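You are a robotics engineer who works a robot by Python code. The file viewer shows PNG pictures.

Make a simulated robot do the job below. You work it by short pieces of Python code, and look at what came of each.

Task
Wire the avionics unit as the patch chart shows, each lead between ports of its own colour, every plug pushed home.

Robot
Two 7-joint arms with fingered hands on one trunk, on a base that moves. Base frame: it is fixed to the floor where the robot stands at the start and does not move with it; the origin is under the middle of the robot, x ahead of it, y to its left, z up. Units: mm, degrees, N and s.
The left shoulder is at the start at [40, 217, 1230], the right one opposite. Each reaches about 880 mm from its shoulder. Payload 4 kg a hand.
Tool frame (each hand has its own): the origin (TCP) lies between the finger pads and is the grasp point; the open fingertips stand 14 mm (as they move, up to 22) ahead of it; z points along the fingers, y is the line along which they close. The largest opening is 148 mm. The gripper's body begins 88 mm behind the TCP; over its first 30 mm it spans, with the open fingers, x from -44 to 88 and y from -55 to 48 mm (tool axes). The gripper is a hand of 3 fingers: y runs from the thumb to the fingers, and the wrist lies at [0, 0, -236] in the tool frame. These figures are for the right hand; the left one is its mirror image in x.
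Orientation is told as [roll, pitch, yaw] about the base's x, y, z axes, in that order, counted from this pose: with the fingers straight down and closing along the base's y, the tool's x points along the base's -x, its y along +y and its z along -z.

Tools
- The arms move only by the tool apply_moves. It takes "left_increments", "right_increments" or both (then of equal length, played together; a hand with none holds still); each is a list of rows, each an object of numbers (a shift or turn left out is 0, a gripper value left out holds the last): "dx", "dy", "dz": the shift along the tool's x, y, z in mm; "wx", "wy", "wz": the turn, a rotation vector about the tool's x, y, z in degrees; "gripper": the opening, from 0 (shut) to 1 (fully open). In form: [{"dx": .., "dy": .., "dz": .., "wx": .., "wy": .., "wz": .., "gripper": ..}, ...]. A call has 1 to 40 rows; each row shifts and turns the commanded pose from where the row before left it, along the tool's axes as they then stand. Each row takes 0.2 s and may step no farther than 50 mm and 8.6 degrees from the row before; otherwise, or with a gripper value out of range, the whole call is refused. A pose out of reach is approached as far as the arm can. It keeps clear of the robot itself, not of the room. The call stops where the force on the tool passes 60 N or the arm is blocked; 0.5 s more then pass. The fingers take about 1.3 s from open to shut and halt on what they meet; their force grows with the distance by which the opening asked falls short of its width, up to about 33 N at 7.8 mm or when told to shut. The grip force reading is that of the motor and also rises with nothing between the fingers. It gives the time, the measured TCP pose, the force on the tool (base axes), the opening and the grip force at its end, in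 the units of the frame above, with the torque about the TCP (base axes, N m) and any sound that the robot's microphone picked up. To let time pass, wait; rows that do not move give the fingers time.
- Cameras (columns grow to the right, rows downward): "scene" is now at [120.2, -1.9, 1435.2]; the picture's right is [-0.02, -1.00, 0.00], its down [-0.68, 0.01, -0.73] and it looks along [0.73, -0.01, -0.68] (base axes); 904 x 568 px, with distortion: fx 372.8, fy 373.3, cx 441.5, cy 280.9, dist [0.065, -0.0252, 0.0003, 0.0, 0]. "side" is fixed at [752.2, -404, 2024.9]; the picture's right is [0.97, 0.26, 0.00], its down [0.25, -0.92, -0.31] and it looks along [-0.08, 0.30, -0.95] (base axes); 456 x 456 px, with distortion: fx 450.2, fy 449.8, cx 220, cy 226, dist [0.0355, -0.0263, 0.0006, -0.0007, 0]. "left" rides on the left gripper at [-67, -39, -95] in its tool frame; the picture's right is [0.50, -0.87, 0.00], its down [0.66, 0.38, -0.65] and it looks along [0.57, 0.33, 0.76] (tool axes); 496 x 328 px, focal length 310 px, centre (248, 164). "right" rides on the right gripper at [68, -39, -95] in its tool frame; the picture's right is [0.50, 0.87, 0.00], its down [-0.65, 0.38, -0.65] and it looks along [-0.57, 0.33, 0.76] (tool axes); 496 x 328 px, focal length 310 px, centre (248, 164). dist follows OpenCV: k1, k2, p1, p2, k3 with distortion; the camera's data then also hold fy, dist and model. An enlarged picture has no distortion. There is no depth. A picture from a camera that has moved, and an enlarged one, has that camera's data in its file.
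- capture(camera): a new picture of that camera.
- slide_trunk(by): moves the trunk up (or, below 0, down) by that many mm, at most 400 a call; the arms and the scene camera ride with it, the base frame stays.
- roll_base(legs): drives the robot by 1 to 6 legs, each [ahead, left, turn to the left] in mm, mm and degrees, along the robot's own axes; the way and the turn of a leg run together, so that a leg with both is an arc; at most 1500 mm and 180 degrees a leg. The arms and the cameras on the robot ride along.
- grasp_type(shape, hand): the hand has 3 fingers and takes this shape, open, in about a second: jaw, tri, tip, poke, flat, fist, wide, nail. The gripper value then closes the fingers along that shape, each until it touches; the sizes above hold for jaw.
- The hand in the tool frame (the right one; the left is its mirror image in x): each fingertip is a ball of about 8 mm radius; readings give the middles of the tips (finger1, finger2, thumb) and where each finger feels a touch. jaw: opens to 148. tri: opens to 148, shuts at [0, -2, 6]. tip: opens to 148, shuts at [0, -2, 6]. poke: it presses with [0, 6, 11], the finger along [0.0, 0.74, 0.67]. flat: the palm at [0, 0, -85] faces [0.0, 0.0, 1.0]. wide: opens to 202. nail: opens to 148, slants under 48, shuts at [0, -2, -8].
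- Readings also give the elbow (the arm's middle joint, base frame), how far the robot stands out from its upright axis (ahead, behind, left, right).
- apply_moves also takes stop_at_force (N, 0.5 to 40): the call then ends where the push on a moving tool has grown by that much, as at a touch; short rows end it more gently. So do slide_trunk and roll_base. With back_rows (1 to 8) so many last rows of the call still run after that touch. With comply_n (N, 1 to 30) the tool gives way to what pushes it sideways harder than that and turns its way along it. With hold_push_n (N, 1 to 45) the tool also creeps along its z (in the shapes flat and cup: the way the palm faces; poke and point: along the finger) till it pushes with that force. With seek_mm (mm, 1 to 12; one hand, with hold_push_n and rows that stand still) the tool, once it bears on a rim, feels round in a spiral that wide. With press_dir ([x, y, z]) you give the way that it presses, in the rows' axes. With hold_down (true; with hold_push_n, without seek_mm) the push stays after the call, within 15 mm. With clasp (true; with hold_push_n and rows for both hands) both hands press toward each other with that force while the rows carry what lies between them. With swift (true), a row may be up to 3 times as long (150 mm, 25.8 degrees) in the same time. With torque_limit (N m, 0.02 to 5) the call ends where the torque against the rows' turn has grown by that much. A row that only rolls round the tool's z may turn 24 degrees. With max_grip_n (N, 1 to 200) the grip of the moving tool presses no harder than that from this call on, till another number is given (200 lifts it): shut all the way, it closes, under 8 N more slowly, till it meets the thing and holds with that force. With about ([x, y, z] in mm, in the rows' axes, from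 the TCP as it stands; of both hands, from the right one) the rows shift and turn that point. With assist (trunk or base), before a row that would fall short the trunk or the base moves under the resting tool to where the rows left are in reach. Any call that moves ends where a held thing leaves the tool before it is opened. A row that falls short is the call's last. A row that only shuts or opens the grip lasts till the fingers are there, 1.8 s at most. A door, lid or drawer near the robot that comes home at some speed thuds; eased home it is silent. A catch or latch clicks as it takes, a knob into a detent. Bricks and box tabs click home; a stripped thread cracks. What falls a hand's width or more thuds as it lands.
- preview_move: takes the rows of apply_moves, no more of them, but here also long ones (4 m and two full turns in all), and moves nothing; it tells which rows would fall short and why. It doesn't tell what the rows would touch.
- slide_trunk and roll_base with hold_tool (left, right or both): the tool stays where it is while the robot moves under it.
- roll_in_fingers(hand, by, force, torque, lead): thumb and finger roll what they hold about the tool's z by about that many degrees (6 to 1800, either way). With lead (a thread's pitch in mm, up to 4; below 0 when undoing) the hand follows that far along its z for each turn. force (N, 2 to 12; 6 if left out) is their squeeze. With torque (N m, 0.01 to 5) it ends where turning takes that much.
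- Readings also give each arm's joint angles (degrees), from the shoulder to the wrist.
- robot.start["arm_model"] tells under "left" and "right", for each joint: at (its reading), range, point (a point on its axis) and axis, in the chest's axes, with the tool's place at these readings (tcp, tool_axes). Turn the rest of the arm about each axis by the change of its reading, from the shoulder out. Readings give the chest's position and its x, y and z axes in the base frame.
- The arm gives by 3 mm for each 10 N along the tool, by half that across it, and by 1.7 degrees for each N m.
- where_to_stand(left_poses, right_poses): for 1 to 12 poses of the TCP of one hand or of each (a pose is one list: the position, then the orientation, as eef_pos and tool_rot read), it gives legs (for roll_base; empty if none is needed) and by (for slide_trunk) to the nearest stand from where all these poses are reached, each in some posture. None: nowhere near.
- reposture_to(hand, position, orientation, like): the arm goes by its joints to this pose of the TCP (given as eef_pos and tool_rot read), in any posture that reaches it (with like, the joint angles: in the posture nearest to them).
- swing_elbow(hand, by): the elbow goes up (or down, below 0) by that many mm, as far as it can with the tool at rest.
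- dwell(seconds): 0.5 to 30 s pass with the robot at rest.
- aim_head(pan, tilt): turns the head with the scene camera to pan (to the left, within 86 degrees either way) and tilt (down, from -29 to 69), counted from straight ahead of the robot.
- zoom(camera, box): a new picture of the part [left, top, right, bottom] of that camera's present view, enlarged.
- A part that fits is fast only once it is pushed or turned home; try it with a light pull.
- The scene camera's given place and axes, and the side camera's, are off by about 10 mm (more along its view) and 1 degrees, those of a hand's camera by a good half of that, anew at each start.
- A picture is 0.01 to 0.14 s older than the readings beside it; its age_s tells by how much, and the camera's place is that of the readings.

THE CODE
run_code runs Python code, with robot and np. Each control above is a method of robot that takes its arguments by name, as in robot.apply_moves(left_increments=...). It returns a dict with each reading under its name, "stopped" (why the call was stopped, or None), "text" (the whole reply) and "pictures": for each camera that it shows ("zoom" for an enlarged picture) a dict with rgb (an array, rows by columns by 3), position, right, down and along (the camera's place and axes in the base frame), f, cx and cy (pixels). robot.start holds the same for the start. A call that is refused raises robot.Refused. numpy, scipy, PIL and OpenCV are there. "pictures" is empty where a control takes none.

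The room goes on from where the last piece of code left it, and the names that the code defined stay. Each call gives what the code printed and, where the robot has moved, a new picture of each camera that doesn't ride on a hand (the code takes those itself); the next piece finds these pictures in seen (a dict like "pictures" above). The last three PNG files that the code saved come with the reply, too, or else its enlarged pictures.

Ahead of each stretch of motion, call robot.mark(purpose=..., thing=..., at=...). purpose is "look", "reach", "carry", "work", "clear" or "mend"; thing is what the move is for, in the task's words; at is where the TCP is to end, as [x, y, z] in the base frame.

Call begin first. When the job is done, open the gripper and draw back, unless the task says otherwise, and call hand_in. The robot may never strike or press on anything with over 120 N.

Request:
begin()

```text
The code runs in /workdir/runs/start0.
t: 0.0
left_eef_pos: [416.7, 174.5, 1233.6]
left_tool_rot: [0.0, 0.2, 0.1]
left_wrist_force: [0.3, 0.5, 0.9]
left_moment: [0.01, -0.02, 0.01]
left_opening: 148.2
left_finger_force: 0.0
left_shape: jaw
left_fingertips: [[-70.6, 40.6, 5.7], [70.5, 40.8, 5.6], [-0.6, -81.7, 6.2]]
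left_joint angles: [121.8, 38.2, -88.0, 104.8, -107.1, 130.4, -66.5]
left_elbow: [300.4, 418.7, 1392.2]
right_eef_pos: [438.6, -213.3, 1313.8]
right_tool_rot: [-0.1, 0.1, 0.0]
right_wrist_force: [-0.4, -0.2, 0.9]
right_moment: [0.02, -0.01, 0.05]
right_opening: 148.0
right_finger_force: 0.0
right_shape: jaw
right_fingertips: [[70.6, 40.8, 5.3], [-71.1, 40.9, 5.5], [-0.1, -82.1, 6.3]]
right_joint angles: [133.4, 36.6, -96.4, 88.2, -110.5, 142.1, 90.4]
right_elbow: [267.8, -411.3, 1439.1]
trunk travel left (down, up): [-400.0, 106.0]
robot x, y, heading: [3.7, -0.7, -0.1]
stands out: [520.0, 276.0, 483.0, 482.0]
chest position: [4.8, -0.6, 1229.5]
chest axes: [[1.0, 0.0, -0.0042], [0.0, 1.0, 0.0001], [0.0042, -0.0001, 1.0]]
head pan, tilt: [-1.0, 42.7]
at 0 s; pictures: scene, side
```

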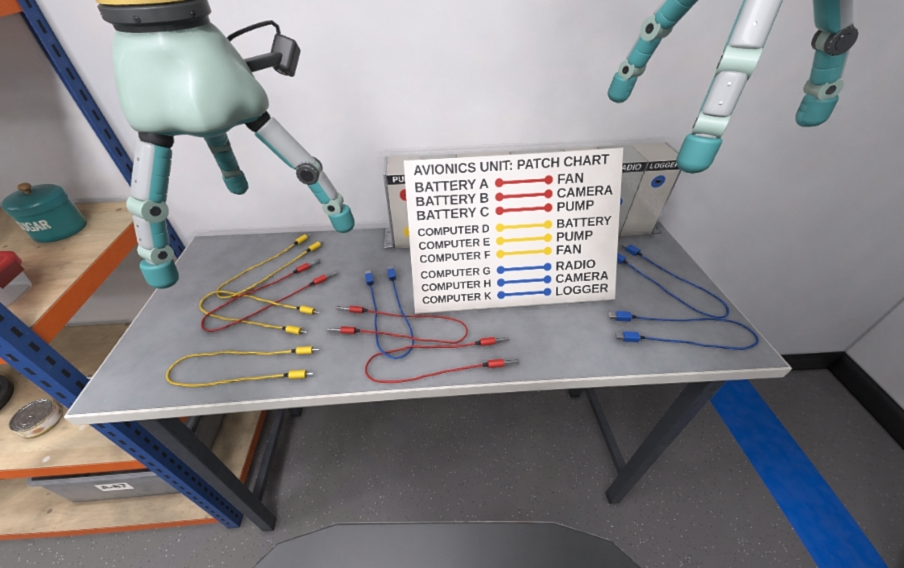

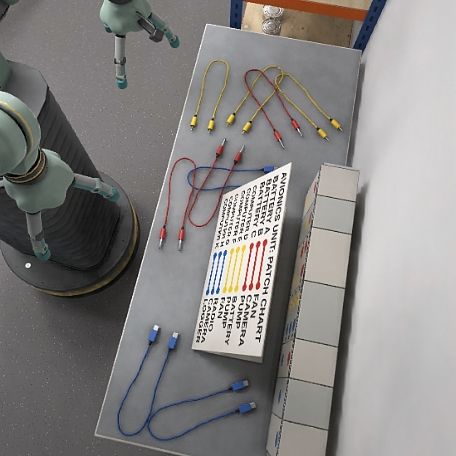

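```python
from PIL import Image
import json
def save(p,name,scale=1):
    im=Image.fromarray(np.asarray(p['rgb']).astype(np.uint8))
    if scale!=1: im=im.resize((int(im.width*scale),int(im.height*scale)),Image.LANCZOS)
    im.save(name)
print(robot.start.keys())
for k,v in robot.start['pictures'].items(): print(k,{a:b for a,b in v.items() if a!='rgb'})
print(robot.start['arm_model'])
z=robot.zoom(camera='scene',box=[370,120,700,330]); print(z['text']); save(z['pictures']['zoom'],'a.png')
z=robot.zoom(camera='side',box=[170,140,400,456]); save(z['pictures']['zoom'],'b.png')
z=robot.zoom(camera='scene',box=[140,210,560,420]); save(z['pictures']['zoom'],'c.png')
```

```text
dict_keys(['stopped', 'text', 't', 'left_eef_pos', 'left_tool_rot', 'left_wrist_force', 'left_moment', 'left_opening', 'left_finger_force', 'left_shape', 'left_fingertips', 'left_joint angles', 'left_elbow', 'right_eef_pos', 'right_tool_rot', 'right_wrist_force', 'right_moment', 'right_opening', 'right_finger_force', 'right_shape', 'right_fingertips', 'right_joint angles', 'right_elbow', 'trunk travel left (down, up)', 'robot x, y, heading', 'stands out', 'chest position', 'chest axes', 'head pan, tilt', 'pictures', 'arm_model'])
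scene {'position': array([ 120.2,   -1.9, 1435.2]), 'right': array([-0.0183, -0.9998,  0.    ]), 'down': array([-0.6814,  0.0125, -0.7318]), 'along': array([ 0.7317, -0.0134, -0.6815]), 'f': 372.8, 'cx': 441.5, 'cy': 280.9, 'fy': 373.3, 'dist': array([ 0.065 , -0.0252,  0.0003,  0.    ,  0.    ]), 'model': 'radial', 'age_s': 0.049}
right {'position': array([ 368.8, -251.8, 1407.6]), 'right': array([-5.006e-01,  8.658e-01, -2.000e-04]), 'down': array([0.6551, 0.3789, 0.6537]), 'along': array([ 0.566 ,  0.3271, -0.7567]), 'f': 310.5, 'cx': 248.0, 'cy': 164.0, 'age_s': 0.039}
left {'position': array([ 485.3,  137. , 1328.6]), 'right': array([-5.001e-01, -8.659e-01,  6.000e-04]), 'down': array([-0.6554,  0.379 ,  0.6532]), 'along': array([-0.566 ,  0.3263, -0.7571]), 'f': 310.5, 'cx': 248.0, 'cy': 164.0, 'age_s': 0.038}
side {'position': array([ 752.2, -404. , 2024.9]), 'right': array([0.9661, 0.2581, 0.    ]), 'down': array([ 0.2457, -0.9196, -0.3066]), 'along': array([-0.0791,  0.2962, -0.9518]), 'f': 450.2, 'cx': 220.0, 'cy': 226.0, 'fy': 449.8, 'dist': array([ 0.0355, -0.0263,  0.0006, -0.0007,  0.    ]), 'model': 'radial', 'age_s': 0.122}
{'left': {'at': [121.77, 38.24, -88.0, 104.84, -107.07, 130.41, -66.48], 'range': [[-66.0, 170.0], [-23.0, 147.0], [-147.0, 147.0], [2.0, 144.0], [-164.0, 164.0], [-164.0, 164.0], [-172.0, 172.0]], 'point': [[34.9, 146.5, 1.0], [34.9, 216.7, 1.0], [107.8, 284.5, 46.6], [293.3, 419.1, 163.7], [344.9, 349.5, 199.8], [405.1, 176.3, 245.0], [405.4, 176.2, 190.0]], 'axis': [[0.0, -1.0, 0.0001], [-0.5301, 0.0001, 0.848], [-0.666, -0.6189, -0.4163], [0.5481, -0.0275, -0.836], [-0.3186, 0.9173, -0.239], [0.3415, 0.7947, 0.5018], [-0.0071, 0.001, 1.0]], 'slides': [False, False, False, False, False, False, False], 'tcp': [406.7, 176.0, 9.3], 'tool_axes':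 [[-1.0, -0.0006, -0.0071], [-0.0006, 1.0, -0.001], [0.0071, -0.001, -1.0]]}, 'right': {'at': [133.43, 36.61, -96.41, 88.2, -110.53, 142.14, 90.4], 'range': [[-66.0, 170.0], [-23.0, 147.0], [-147.0, 147.0], [2.0, 144.0], [-164.0, 164.0], [-164.0, 164.0], [-172.0, 172.0]], 'point': [[34.9, -146.3, 1.0], [34.9, -216.5, 1.0], [98.5, -281.8, 61.7], [262.1, -410.3, 213.3], [325.6, -359.7, 260.4], [424.6, -212.7, 325.7], [425.0, -212.7, 270.7]], 'axis': [[0.0, -1.0, 0.0001], [0.6905, -0.0001, -0.7233], [0.5806, -0.5963, 0.5543], [-0.638, 0.0897, 0.7648], [0.5238, 0.7786, 0.3456], [-0.002, 0.8658, -0.5004], [0.0075, -0.0002, -1.0]], 'slides': [False, False, False, False, False, False, False], 'tcp': [426.3, -212.7, 90.0], 'tool_axes': [[-1.0, 0.0003, -0.0075], [0.0003, 1.0, -0.0002], [0.0075, -0.0002, -1.0]]}}
2.75 times; it has an f, cx and cy of its own
at 0 s; pictures: a.png, b.png, c.png
```

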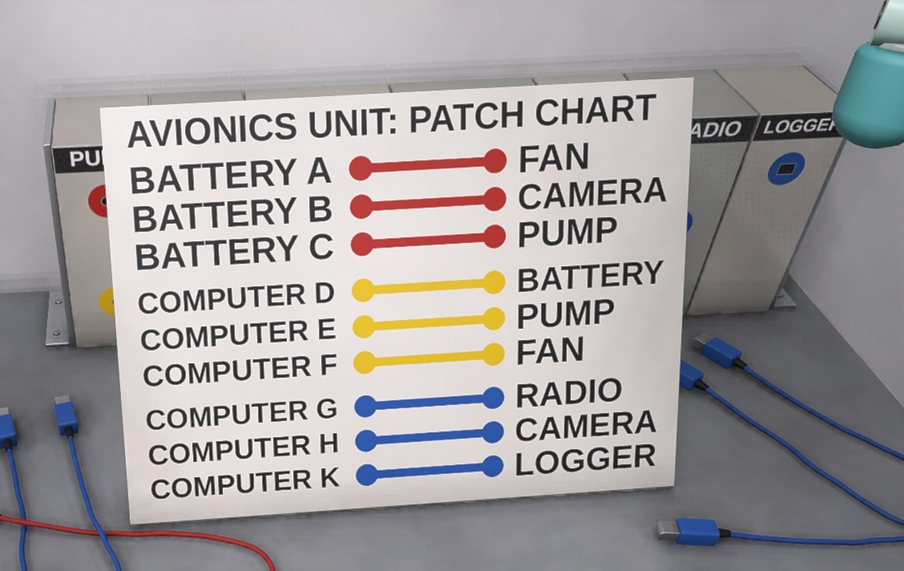

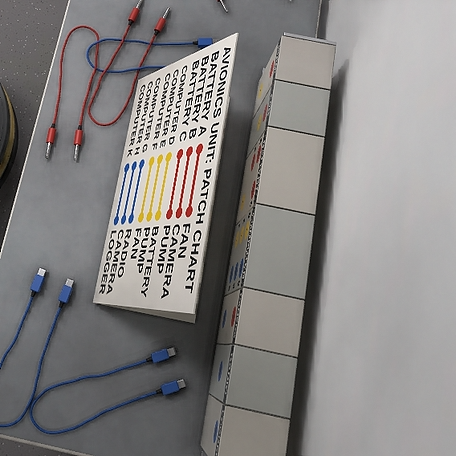

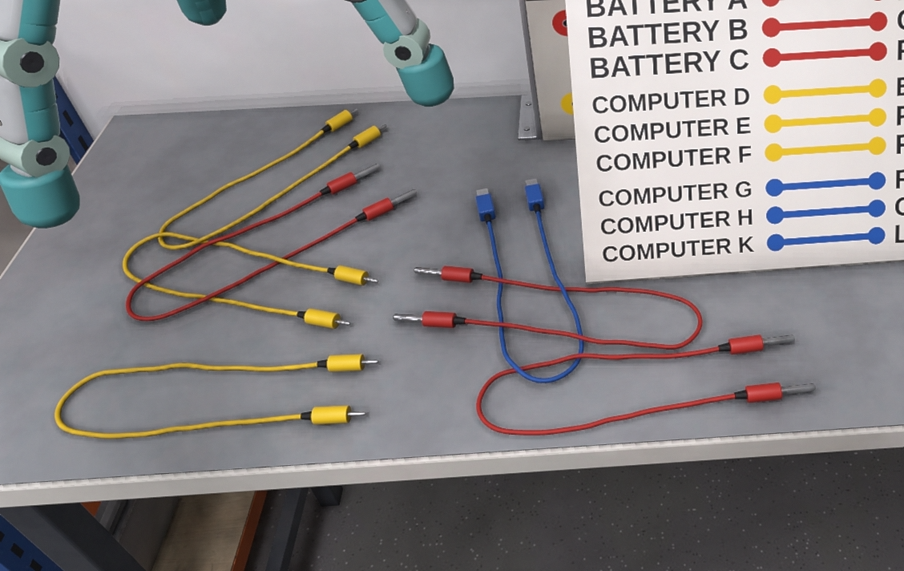

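```python
import cv2
def ray(p,u,v):
    f=p['f']; fy=p.get('fy',f)
    if 'dist' in p and p['dist'] is not None:
        K=np.array([[f,0,p['cx']],[0,fy,p['cy']],[0,0,1.]])
        x,y=cv2.undistortPoints(np.array([[[u,v]]],float),K,np.array(p['dist'],float))[0,0]
    else:
        x=(u-p['cx'])/f; y=(v-p['cy'])/fy
    d=np.array(p['along'])+x*np.array(p['right'])+y*np.array(p['down'])
    return np.array(p['position'],float),d/np.linalg.norm(d)
def onz(p,u,v,z):
    o,d=ray(p,u,v); return o+d*(z-o[2])/d[2]
def tri(*obs):
    A=np.zeros((3,3));b=np.zeros(3);rs=[]
    for p,u,v in obs:
        o,d=ray(p,u,v); M=np.eye(3)-np.outer(d,d); A+=M;b+=M@o; rs.append((o,M))
    X=np.linalg.solve(A,b)
    return X,[round(float(np.linalg.norm(M@(X-o))),1) for o,M in rs]
def proj(p,X):
    d=np.array(X,float)-p['position']; zc=d@p['along']; x=d@p['right']/zc; y=d@p['down']/zc
    if 'dist' in p and p['dist'] is not None:
        k1,k2,p1,p2,k3=p['dist']; r2=x*x+y*y; k=1+k1*r2+k2*r2*r2+k3*r2**3
        x,y=x*k+2*p1*x*y+p2*(r2+2*x*x), y*k+p1*(r2+2*y*y)+2*p2*x*y
    return np.array([p['f']*x+p['cx'],p.get('fy',p['f'])*y+p['cy']])
np.set_printoptions(precision=1,suppress=True,linewidth=160)
S0=robot.start['pictures']['scene']; D0=robot.start['pictures']['side']
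pts={'table near-left':((65,417),(207,24)),'table far-left':((195,236),(362,50)),'table near-right':((791,368),(96,435)),
'chart TL':((404,160),(291,162)),'chart TR':((623,148),(262,362)),'chart BL':((414,313),(226,190)),'chart BR':((615,299),(193,349)),
'y1':((297,374),(194,121)),'y2':((303,350),(212,124)),'r1':((496,363),(163,233)),'b1':((630,336),(154,334)),'b2':((633,249),(246,407)),'y5':((301,239),(336,124))}
for k,(a,b) in pts.items(): print(k,*tri((S0,*a),(D0,*b)))
save(robot.capture(camera='right')['pictures']['right'],'a.png',2)
z=robot.zoom(camera='side',box=[240,150,380,290]); save(z['pictures']['zoom'],'b.png',2)
z=robot.zoom(camera='side',box=[180,290,350,456]); save(z['pictures']['zoom'],'c.png',2)
```

```text
table near-left [440.5 602.9 848.5] [2.4, 2.4]
table far-left [933.2 625.5 850.5] [5.3, 5.3]
table near-right [ 504.2 -617.8  861. ] [4.7, 4.7]
chart TL [ 789.8   58.  1122.8] [2.2, 2.2]
chart TR [ 825.8 -366.2 1122.4] [0.6, 0.6]
chart BL [642.4  53.5 864.8] [9.1, 9.1]
chart BR [ 671.6 -373.8  865.6] [4.2, 4.2]
y1 [499.1 246.9 864.7] [2.1, 2.1]
y2 [552.1 251.2 862.9] [2.7, 2.7]
r1 [ 512.3 -104.9  868.1] [2.6, 2.6]
b1 [ 568.5 -363.5  871.2] [3.5, 3.5]
b2 [ 829.6 -469.1  873.5] [5.0, 5.0]
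y5 [901.7 344.7 861.1] [3.0, 3.0]
at 0 s; pictures: a.png, b.png, c.png
```

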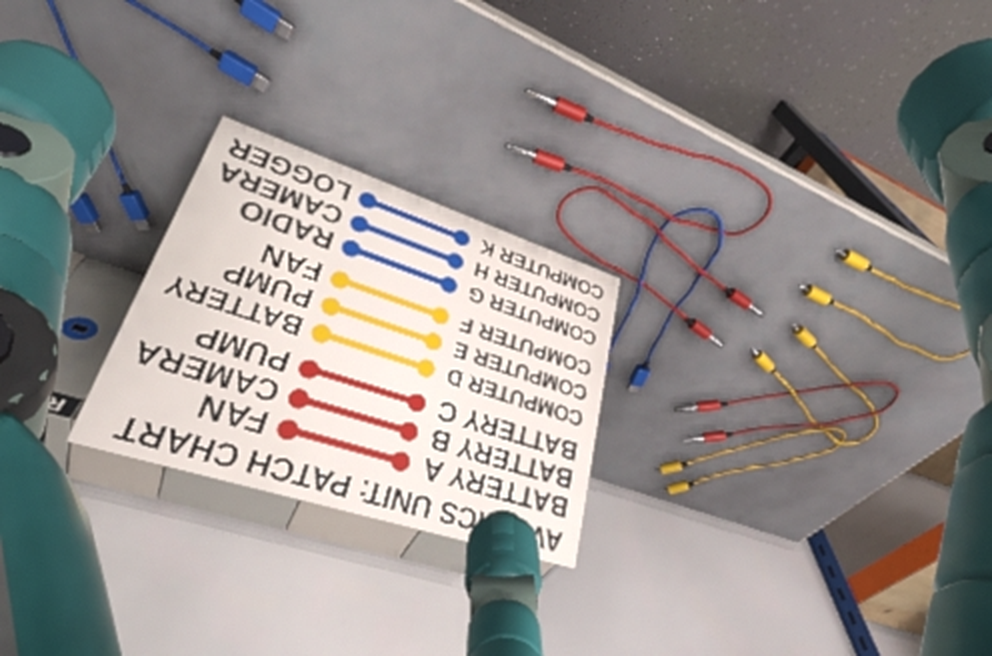

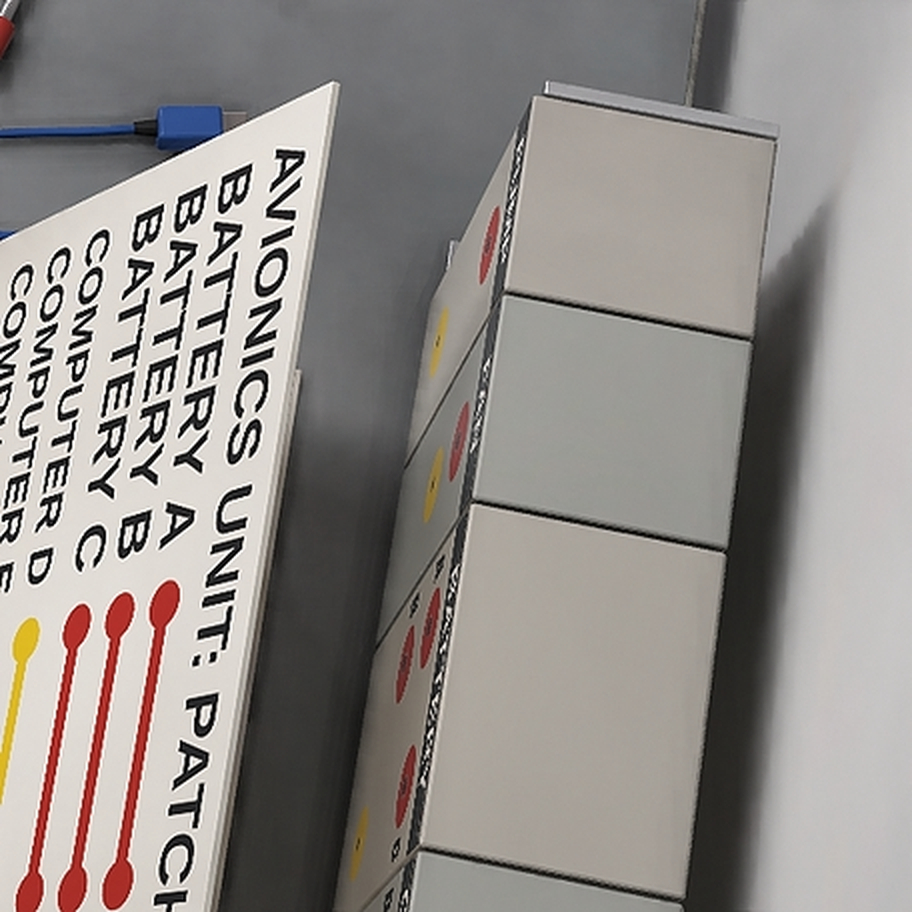

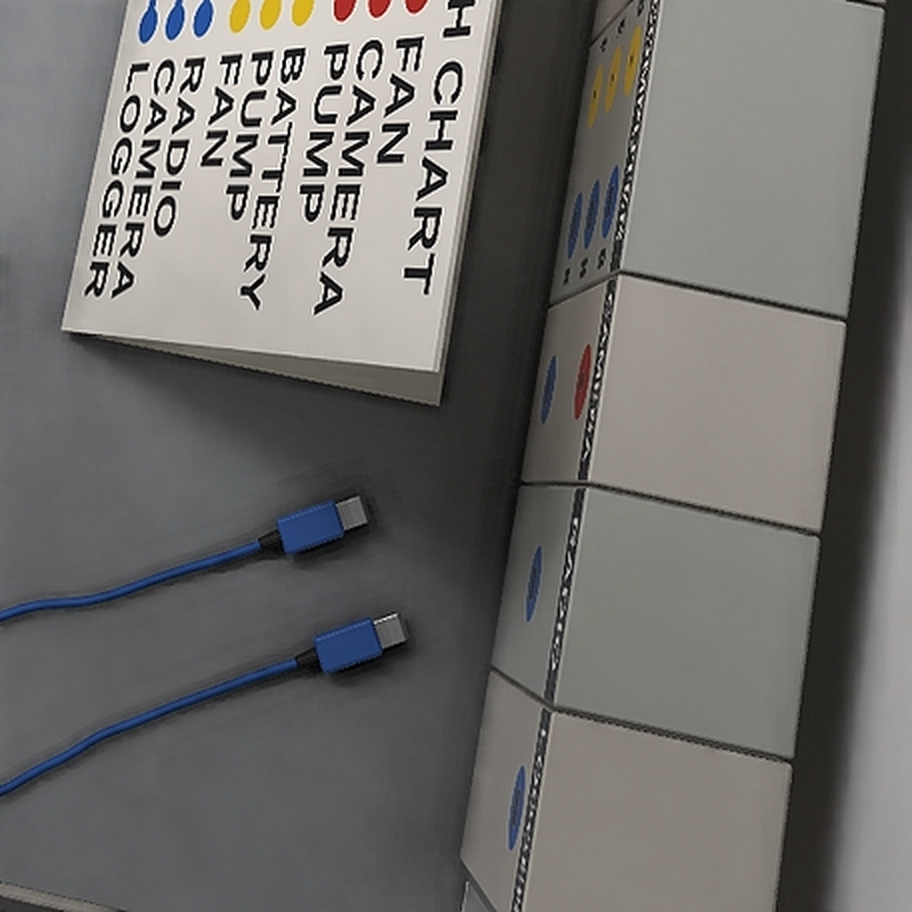

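```python
import time
def zoom(cam,box):
    return robot.zoom(camera=cam,box=[float(b) for b in box])['pictures']['zoom']
def montage(ims,name,cols=2):
    ims=[np.asarray(i['rgb'] if isinstance(i,dict) else i).astype(np.uint8) for i in ims]
    h=max(i.shape[0] for i in ims); w=max(i.shape[1] for i in ims)
    rows=(len(ims)+cols-1)//cols
    M=np.zeros((rows*h,cols*w,3),np.uint8)
    for k,i in enumerate(ims):
        r,c=divmod(k,cols); M[r*h:r*h+i.shape[0],c*w:c*w+i.shape[1]]=i
    Image.fromarray(M).save(name)
za=zoom('scene',[250,295,400,390]); save(za,'a.png')
zb=zoom('scene',[570,270,720,365]); zc=zoom('scene',[600,130,750,225])
montage([zb,zc],'b.png',1)
zd=zoom('side',[130,310,206,386]); ze=zoom('side',[200,360,276,436]); zf=zoom('side',[180,90,256,166]); zg=zoom('side',[140,200,216,276])
montage([zd,ze,zf,zg],'c.png')
print({a:b for a,b in zd.items() if a!='rgb'})
```

```text
{'position': array([ 752.2, -404. , 2024.9]), 'right': array([1. , 0.3, 0. ]), 'down': array([ 0.2, -0.9, -0.3]), 'along': array([-0.1,  0.3, -1. ]), 'f': 2708.1, 'cx': 539.6, 'cy': -503.7, 'age_s': 0.122}
at 0 s; pictures: a.png, b.png, c.png
```

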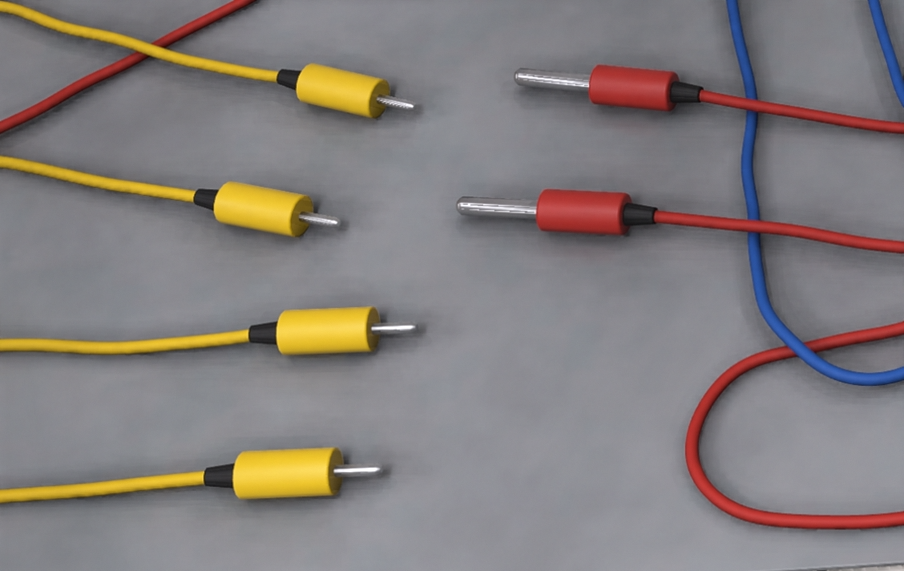

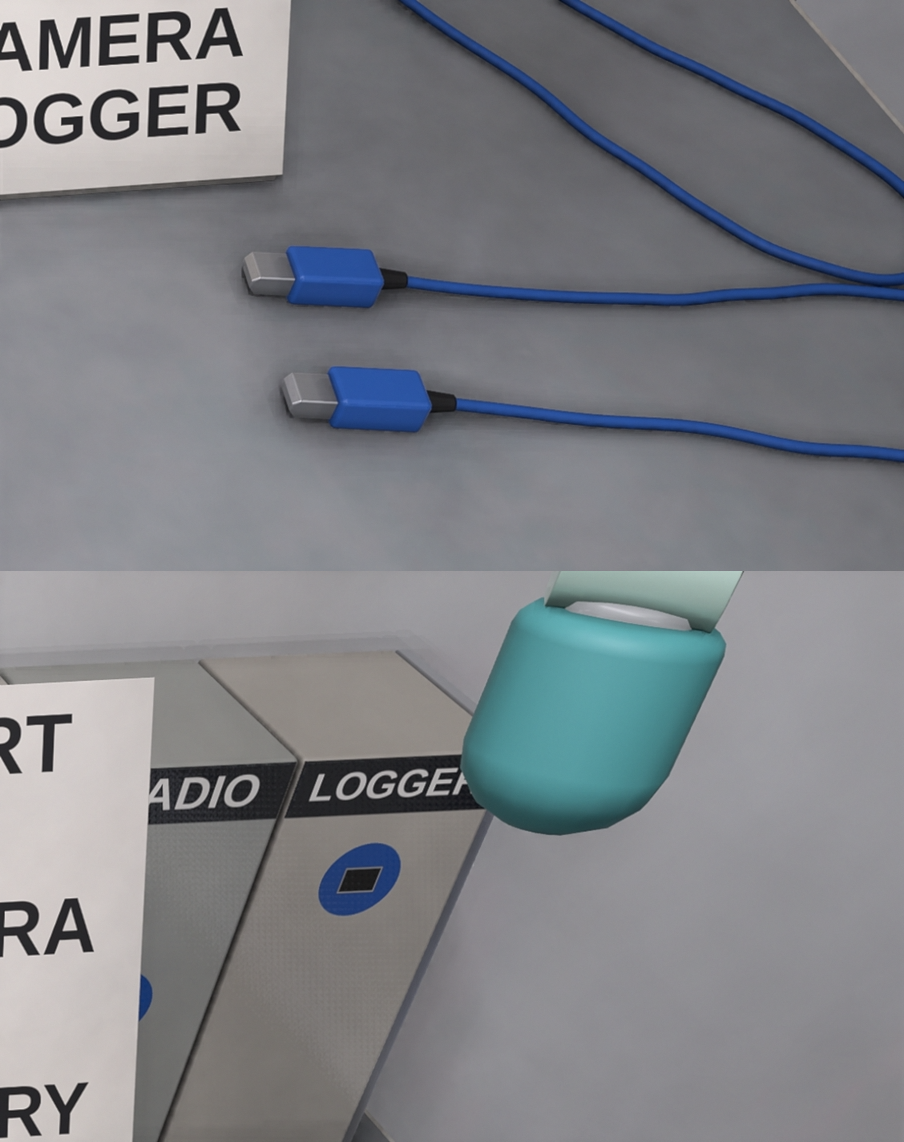

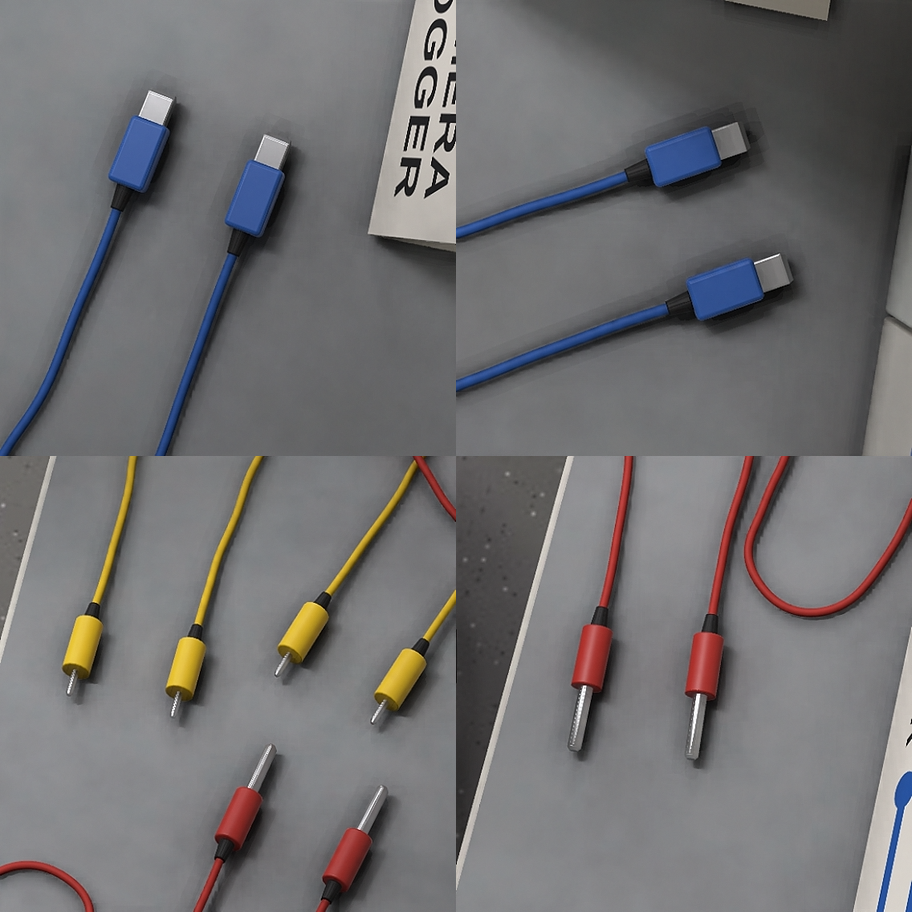

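```python
def crop_up(p,box,s):
    a=np.asarray(p['rgb'])[box[1]:box[3],box[0]:box[2]]
    return cv2.resize(a,None,fx=s,fy=s,interpolation=cv2.INTER_CUBIC)
z1=zoom('scene',[460,325,535,372]); z2=zoom('scene',[315,295,390,342]); z3=zoom('scene',[280,245,355,292]); z4=zoom('scene',[370,165,490,250])
montage([z1,z2,z3,z4],'a.png')
z5=zoom('side',[152,220,192,260]); z6=zoom('side',[210,132,250,172]); z7=zoom('side',[268,112,308,152]); z8=zoom('side',[295,175,345,225])
montage([z5,z6,z7,z8],'b.png')
R0=robot.capture(camera='right')['pictures']['right']
z9=zoom('right',[240,30,320,95]); z10=zoom('right',[10,135,90,200]); z11=zoom('right',[330,130,410,195]); z12=zoom('right',[320,185,400,250])
montage([z9,z10,z11,z12],'c.png')
```

```text
at 0 s; pictures: a.png, b.png, c.png
```

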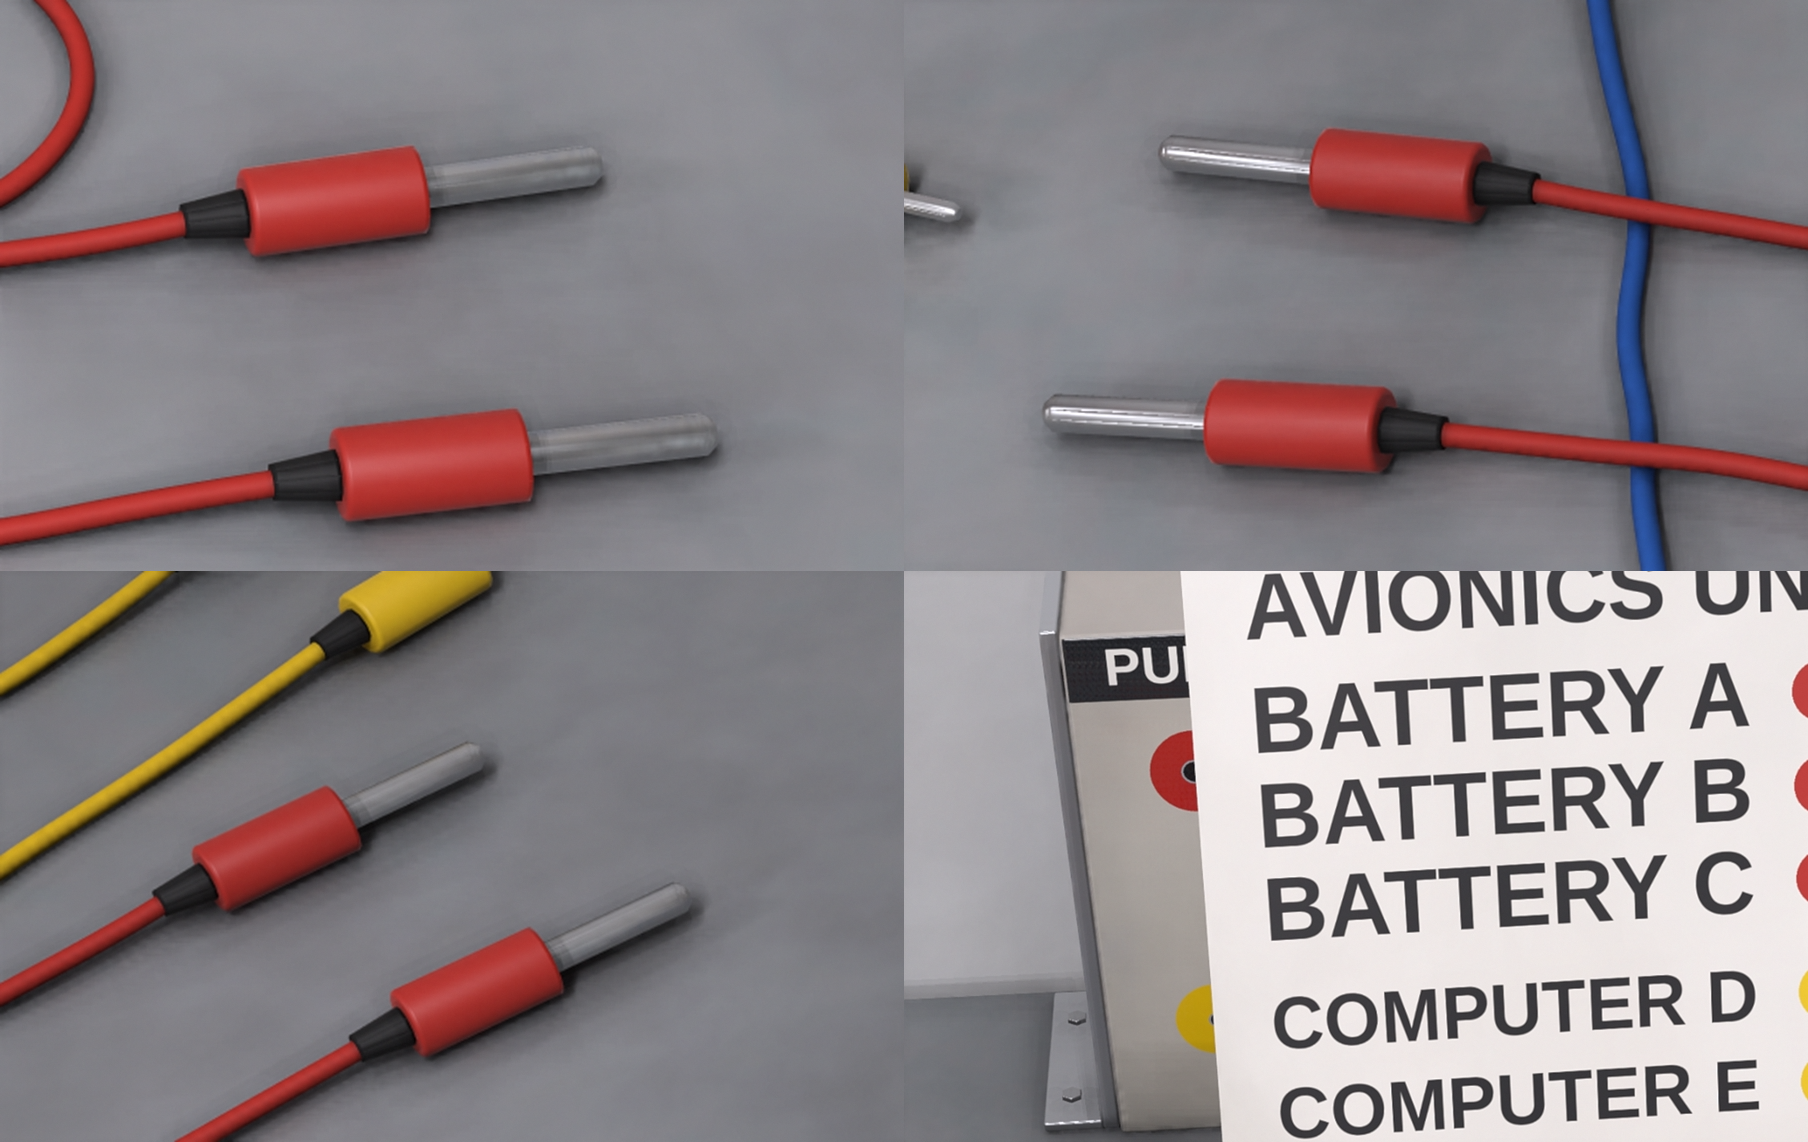

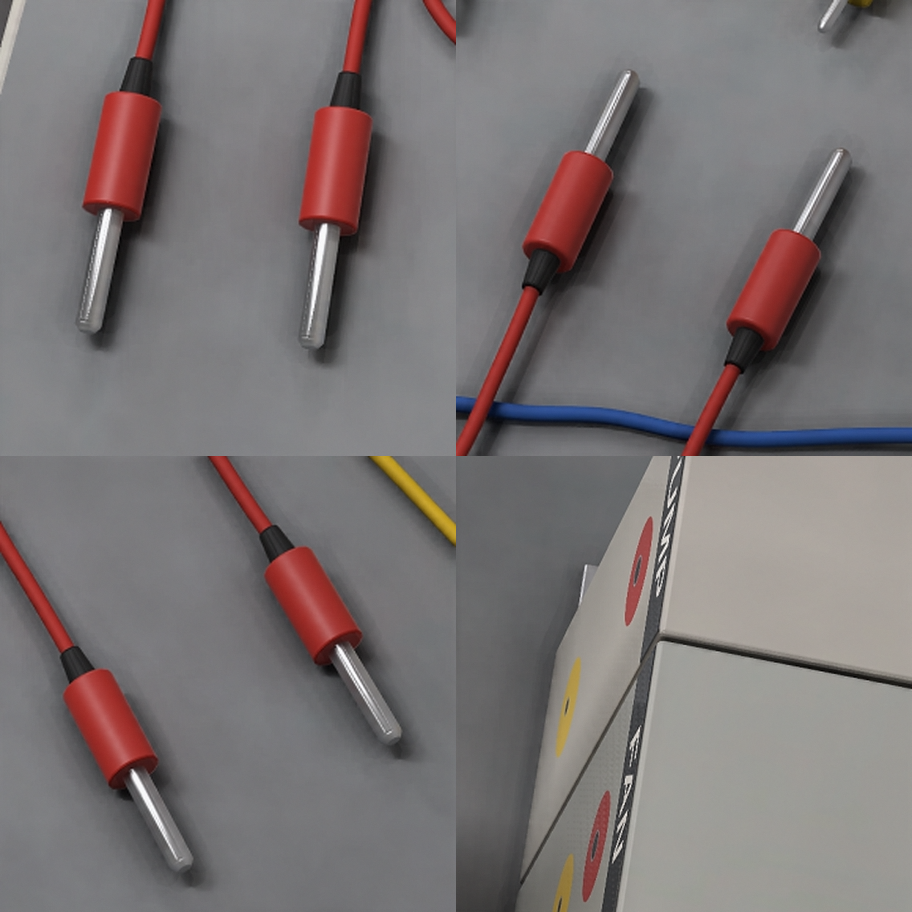

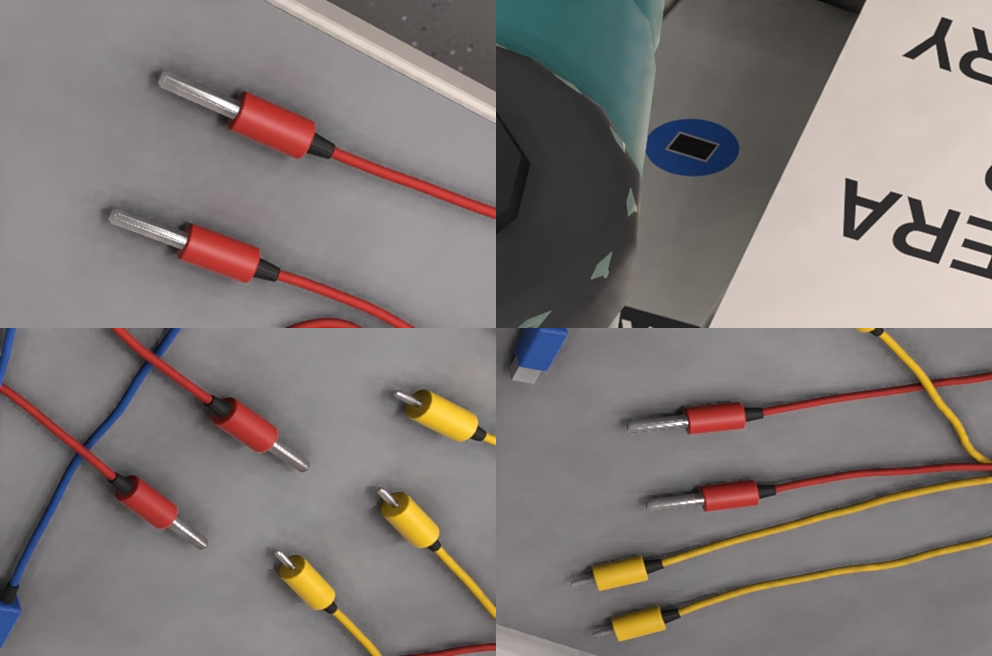

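```python
robot.mark(purpose='look',thing='a place to set the patch chart aside',at=[416.7,174.5,1233.6])
r=robot.aim_head(pan=52,tilt=30)
print(r['text'])
S1=robot.capture(camera='scene')['pictures']['scene']
print({a:b for a,b in S1.items() if a!='rgb'})
```

```text
t: 1.6
left_eef_pos: [417.2, 174.6, 1233.4]
left_tool_rot: [0.0, 0.2, 0.1]
left_wrist_force: [0.1, -0.2, -1.0]
left_moment: [0.01, 0.02, 0.0]
left_opening: 148.2
left_finger_force: 0.1
left_shape: jaw
left_fingertips: [[-70.6, 40.6, 5.7], [70.5, 40.8, 5.6], [-0.6, -81.7, 6.2]]
left_joint angles: [121.8, 38.2, -88.1, 104.7, -107.1, 130.4, -66.6]
left_elbow: [300.4, 418.7, 1392.2]
right_eef_pos: [438.2, -213.4, 1313.6]
right_tool_rot: [-0.1, 0.1, 0.0]
right_wrist_force: [0.1, -1.0, -0.3]
right_moment: [0.02, 0.02, 0.04]
right_opening: 148.0
right_finger_force: 0.1
right_shape: jaw
right_fingertips: [[70.6, 40.8, 5.3], [-71.1, 40.9, 5.5], [-0.1, -82.1, 6.3]]
right_joint angles: [133.4, 36.7, -96.4, 88.3, -110.5, 142.2, 90.4]
right_elbow: [269.0, -409.9, 1442.0]
trunk travel left (down, up): [-400.0, 106.0]
robot x, y, heading: [3.7, -0.7, -0.1]
stands out: [520.0, 276.0, 483.0, 482.0]
chest position: [4.8, -0.5, 1229.5]
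chest axes: [[1.0, 0.0, -0.0042], [0.0, 1.0, 0.0], [0.0042, 0.0, 1.0]]
head pan, tilt: [51.9, 30.0]
{'position': array([  90. ,   81.4, 1457.4]), 'right': array([ 0.8, -0.6, -0. ]), 'down': array([-0.3, -0.4, -0.9]), 'along': array([ 0.5,  0.7, -0.5]), 'f': 372.8, 'cx': 441.5, 'cy': 280.9, 'fy': 373.3, 'dist': array([ 0.1, -0. ,  0. ,  0. ,  0. ]), 'model': 'radial', 'age_s': 0.034}
at 2 s; pictures: scene, side
```

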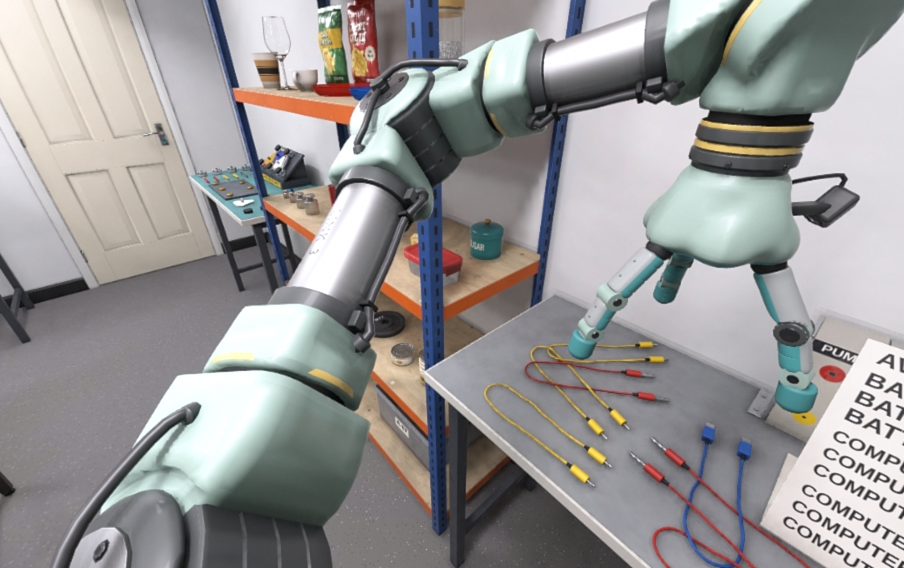

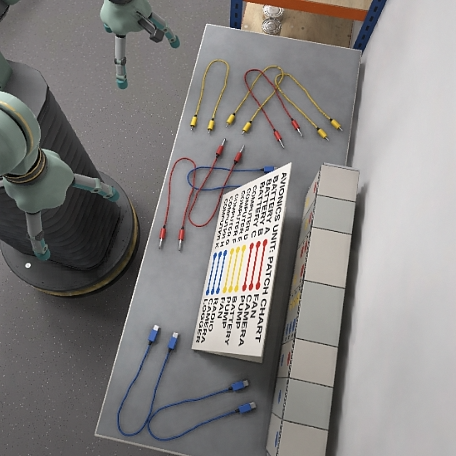

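```python
np.set_printoptions(precision=3,suppress=True,linewidth=160)
zA=zoom('scene',[680,310,904,568]); save(zA,'a.png',1.5)
zB=zoom('scene',[550,130,890,430]); save(zB,'b.png',1.5)
zC=zoom('scene',[460,310,780,510]); save(zC,'c.png',1.5)
```

```text
at 2 s; pictures: a.png, b.png, c.png
```

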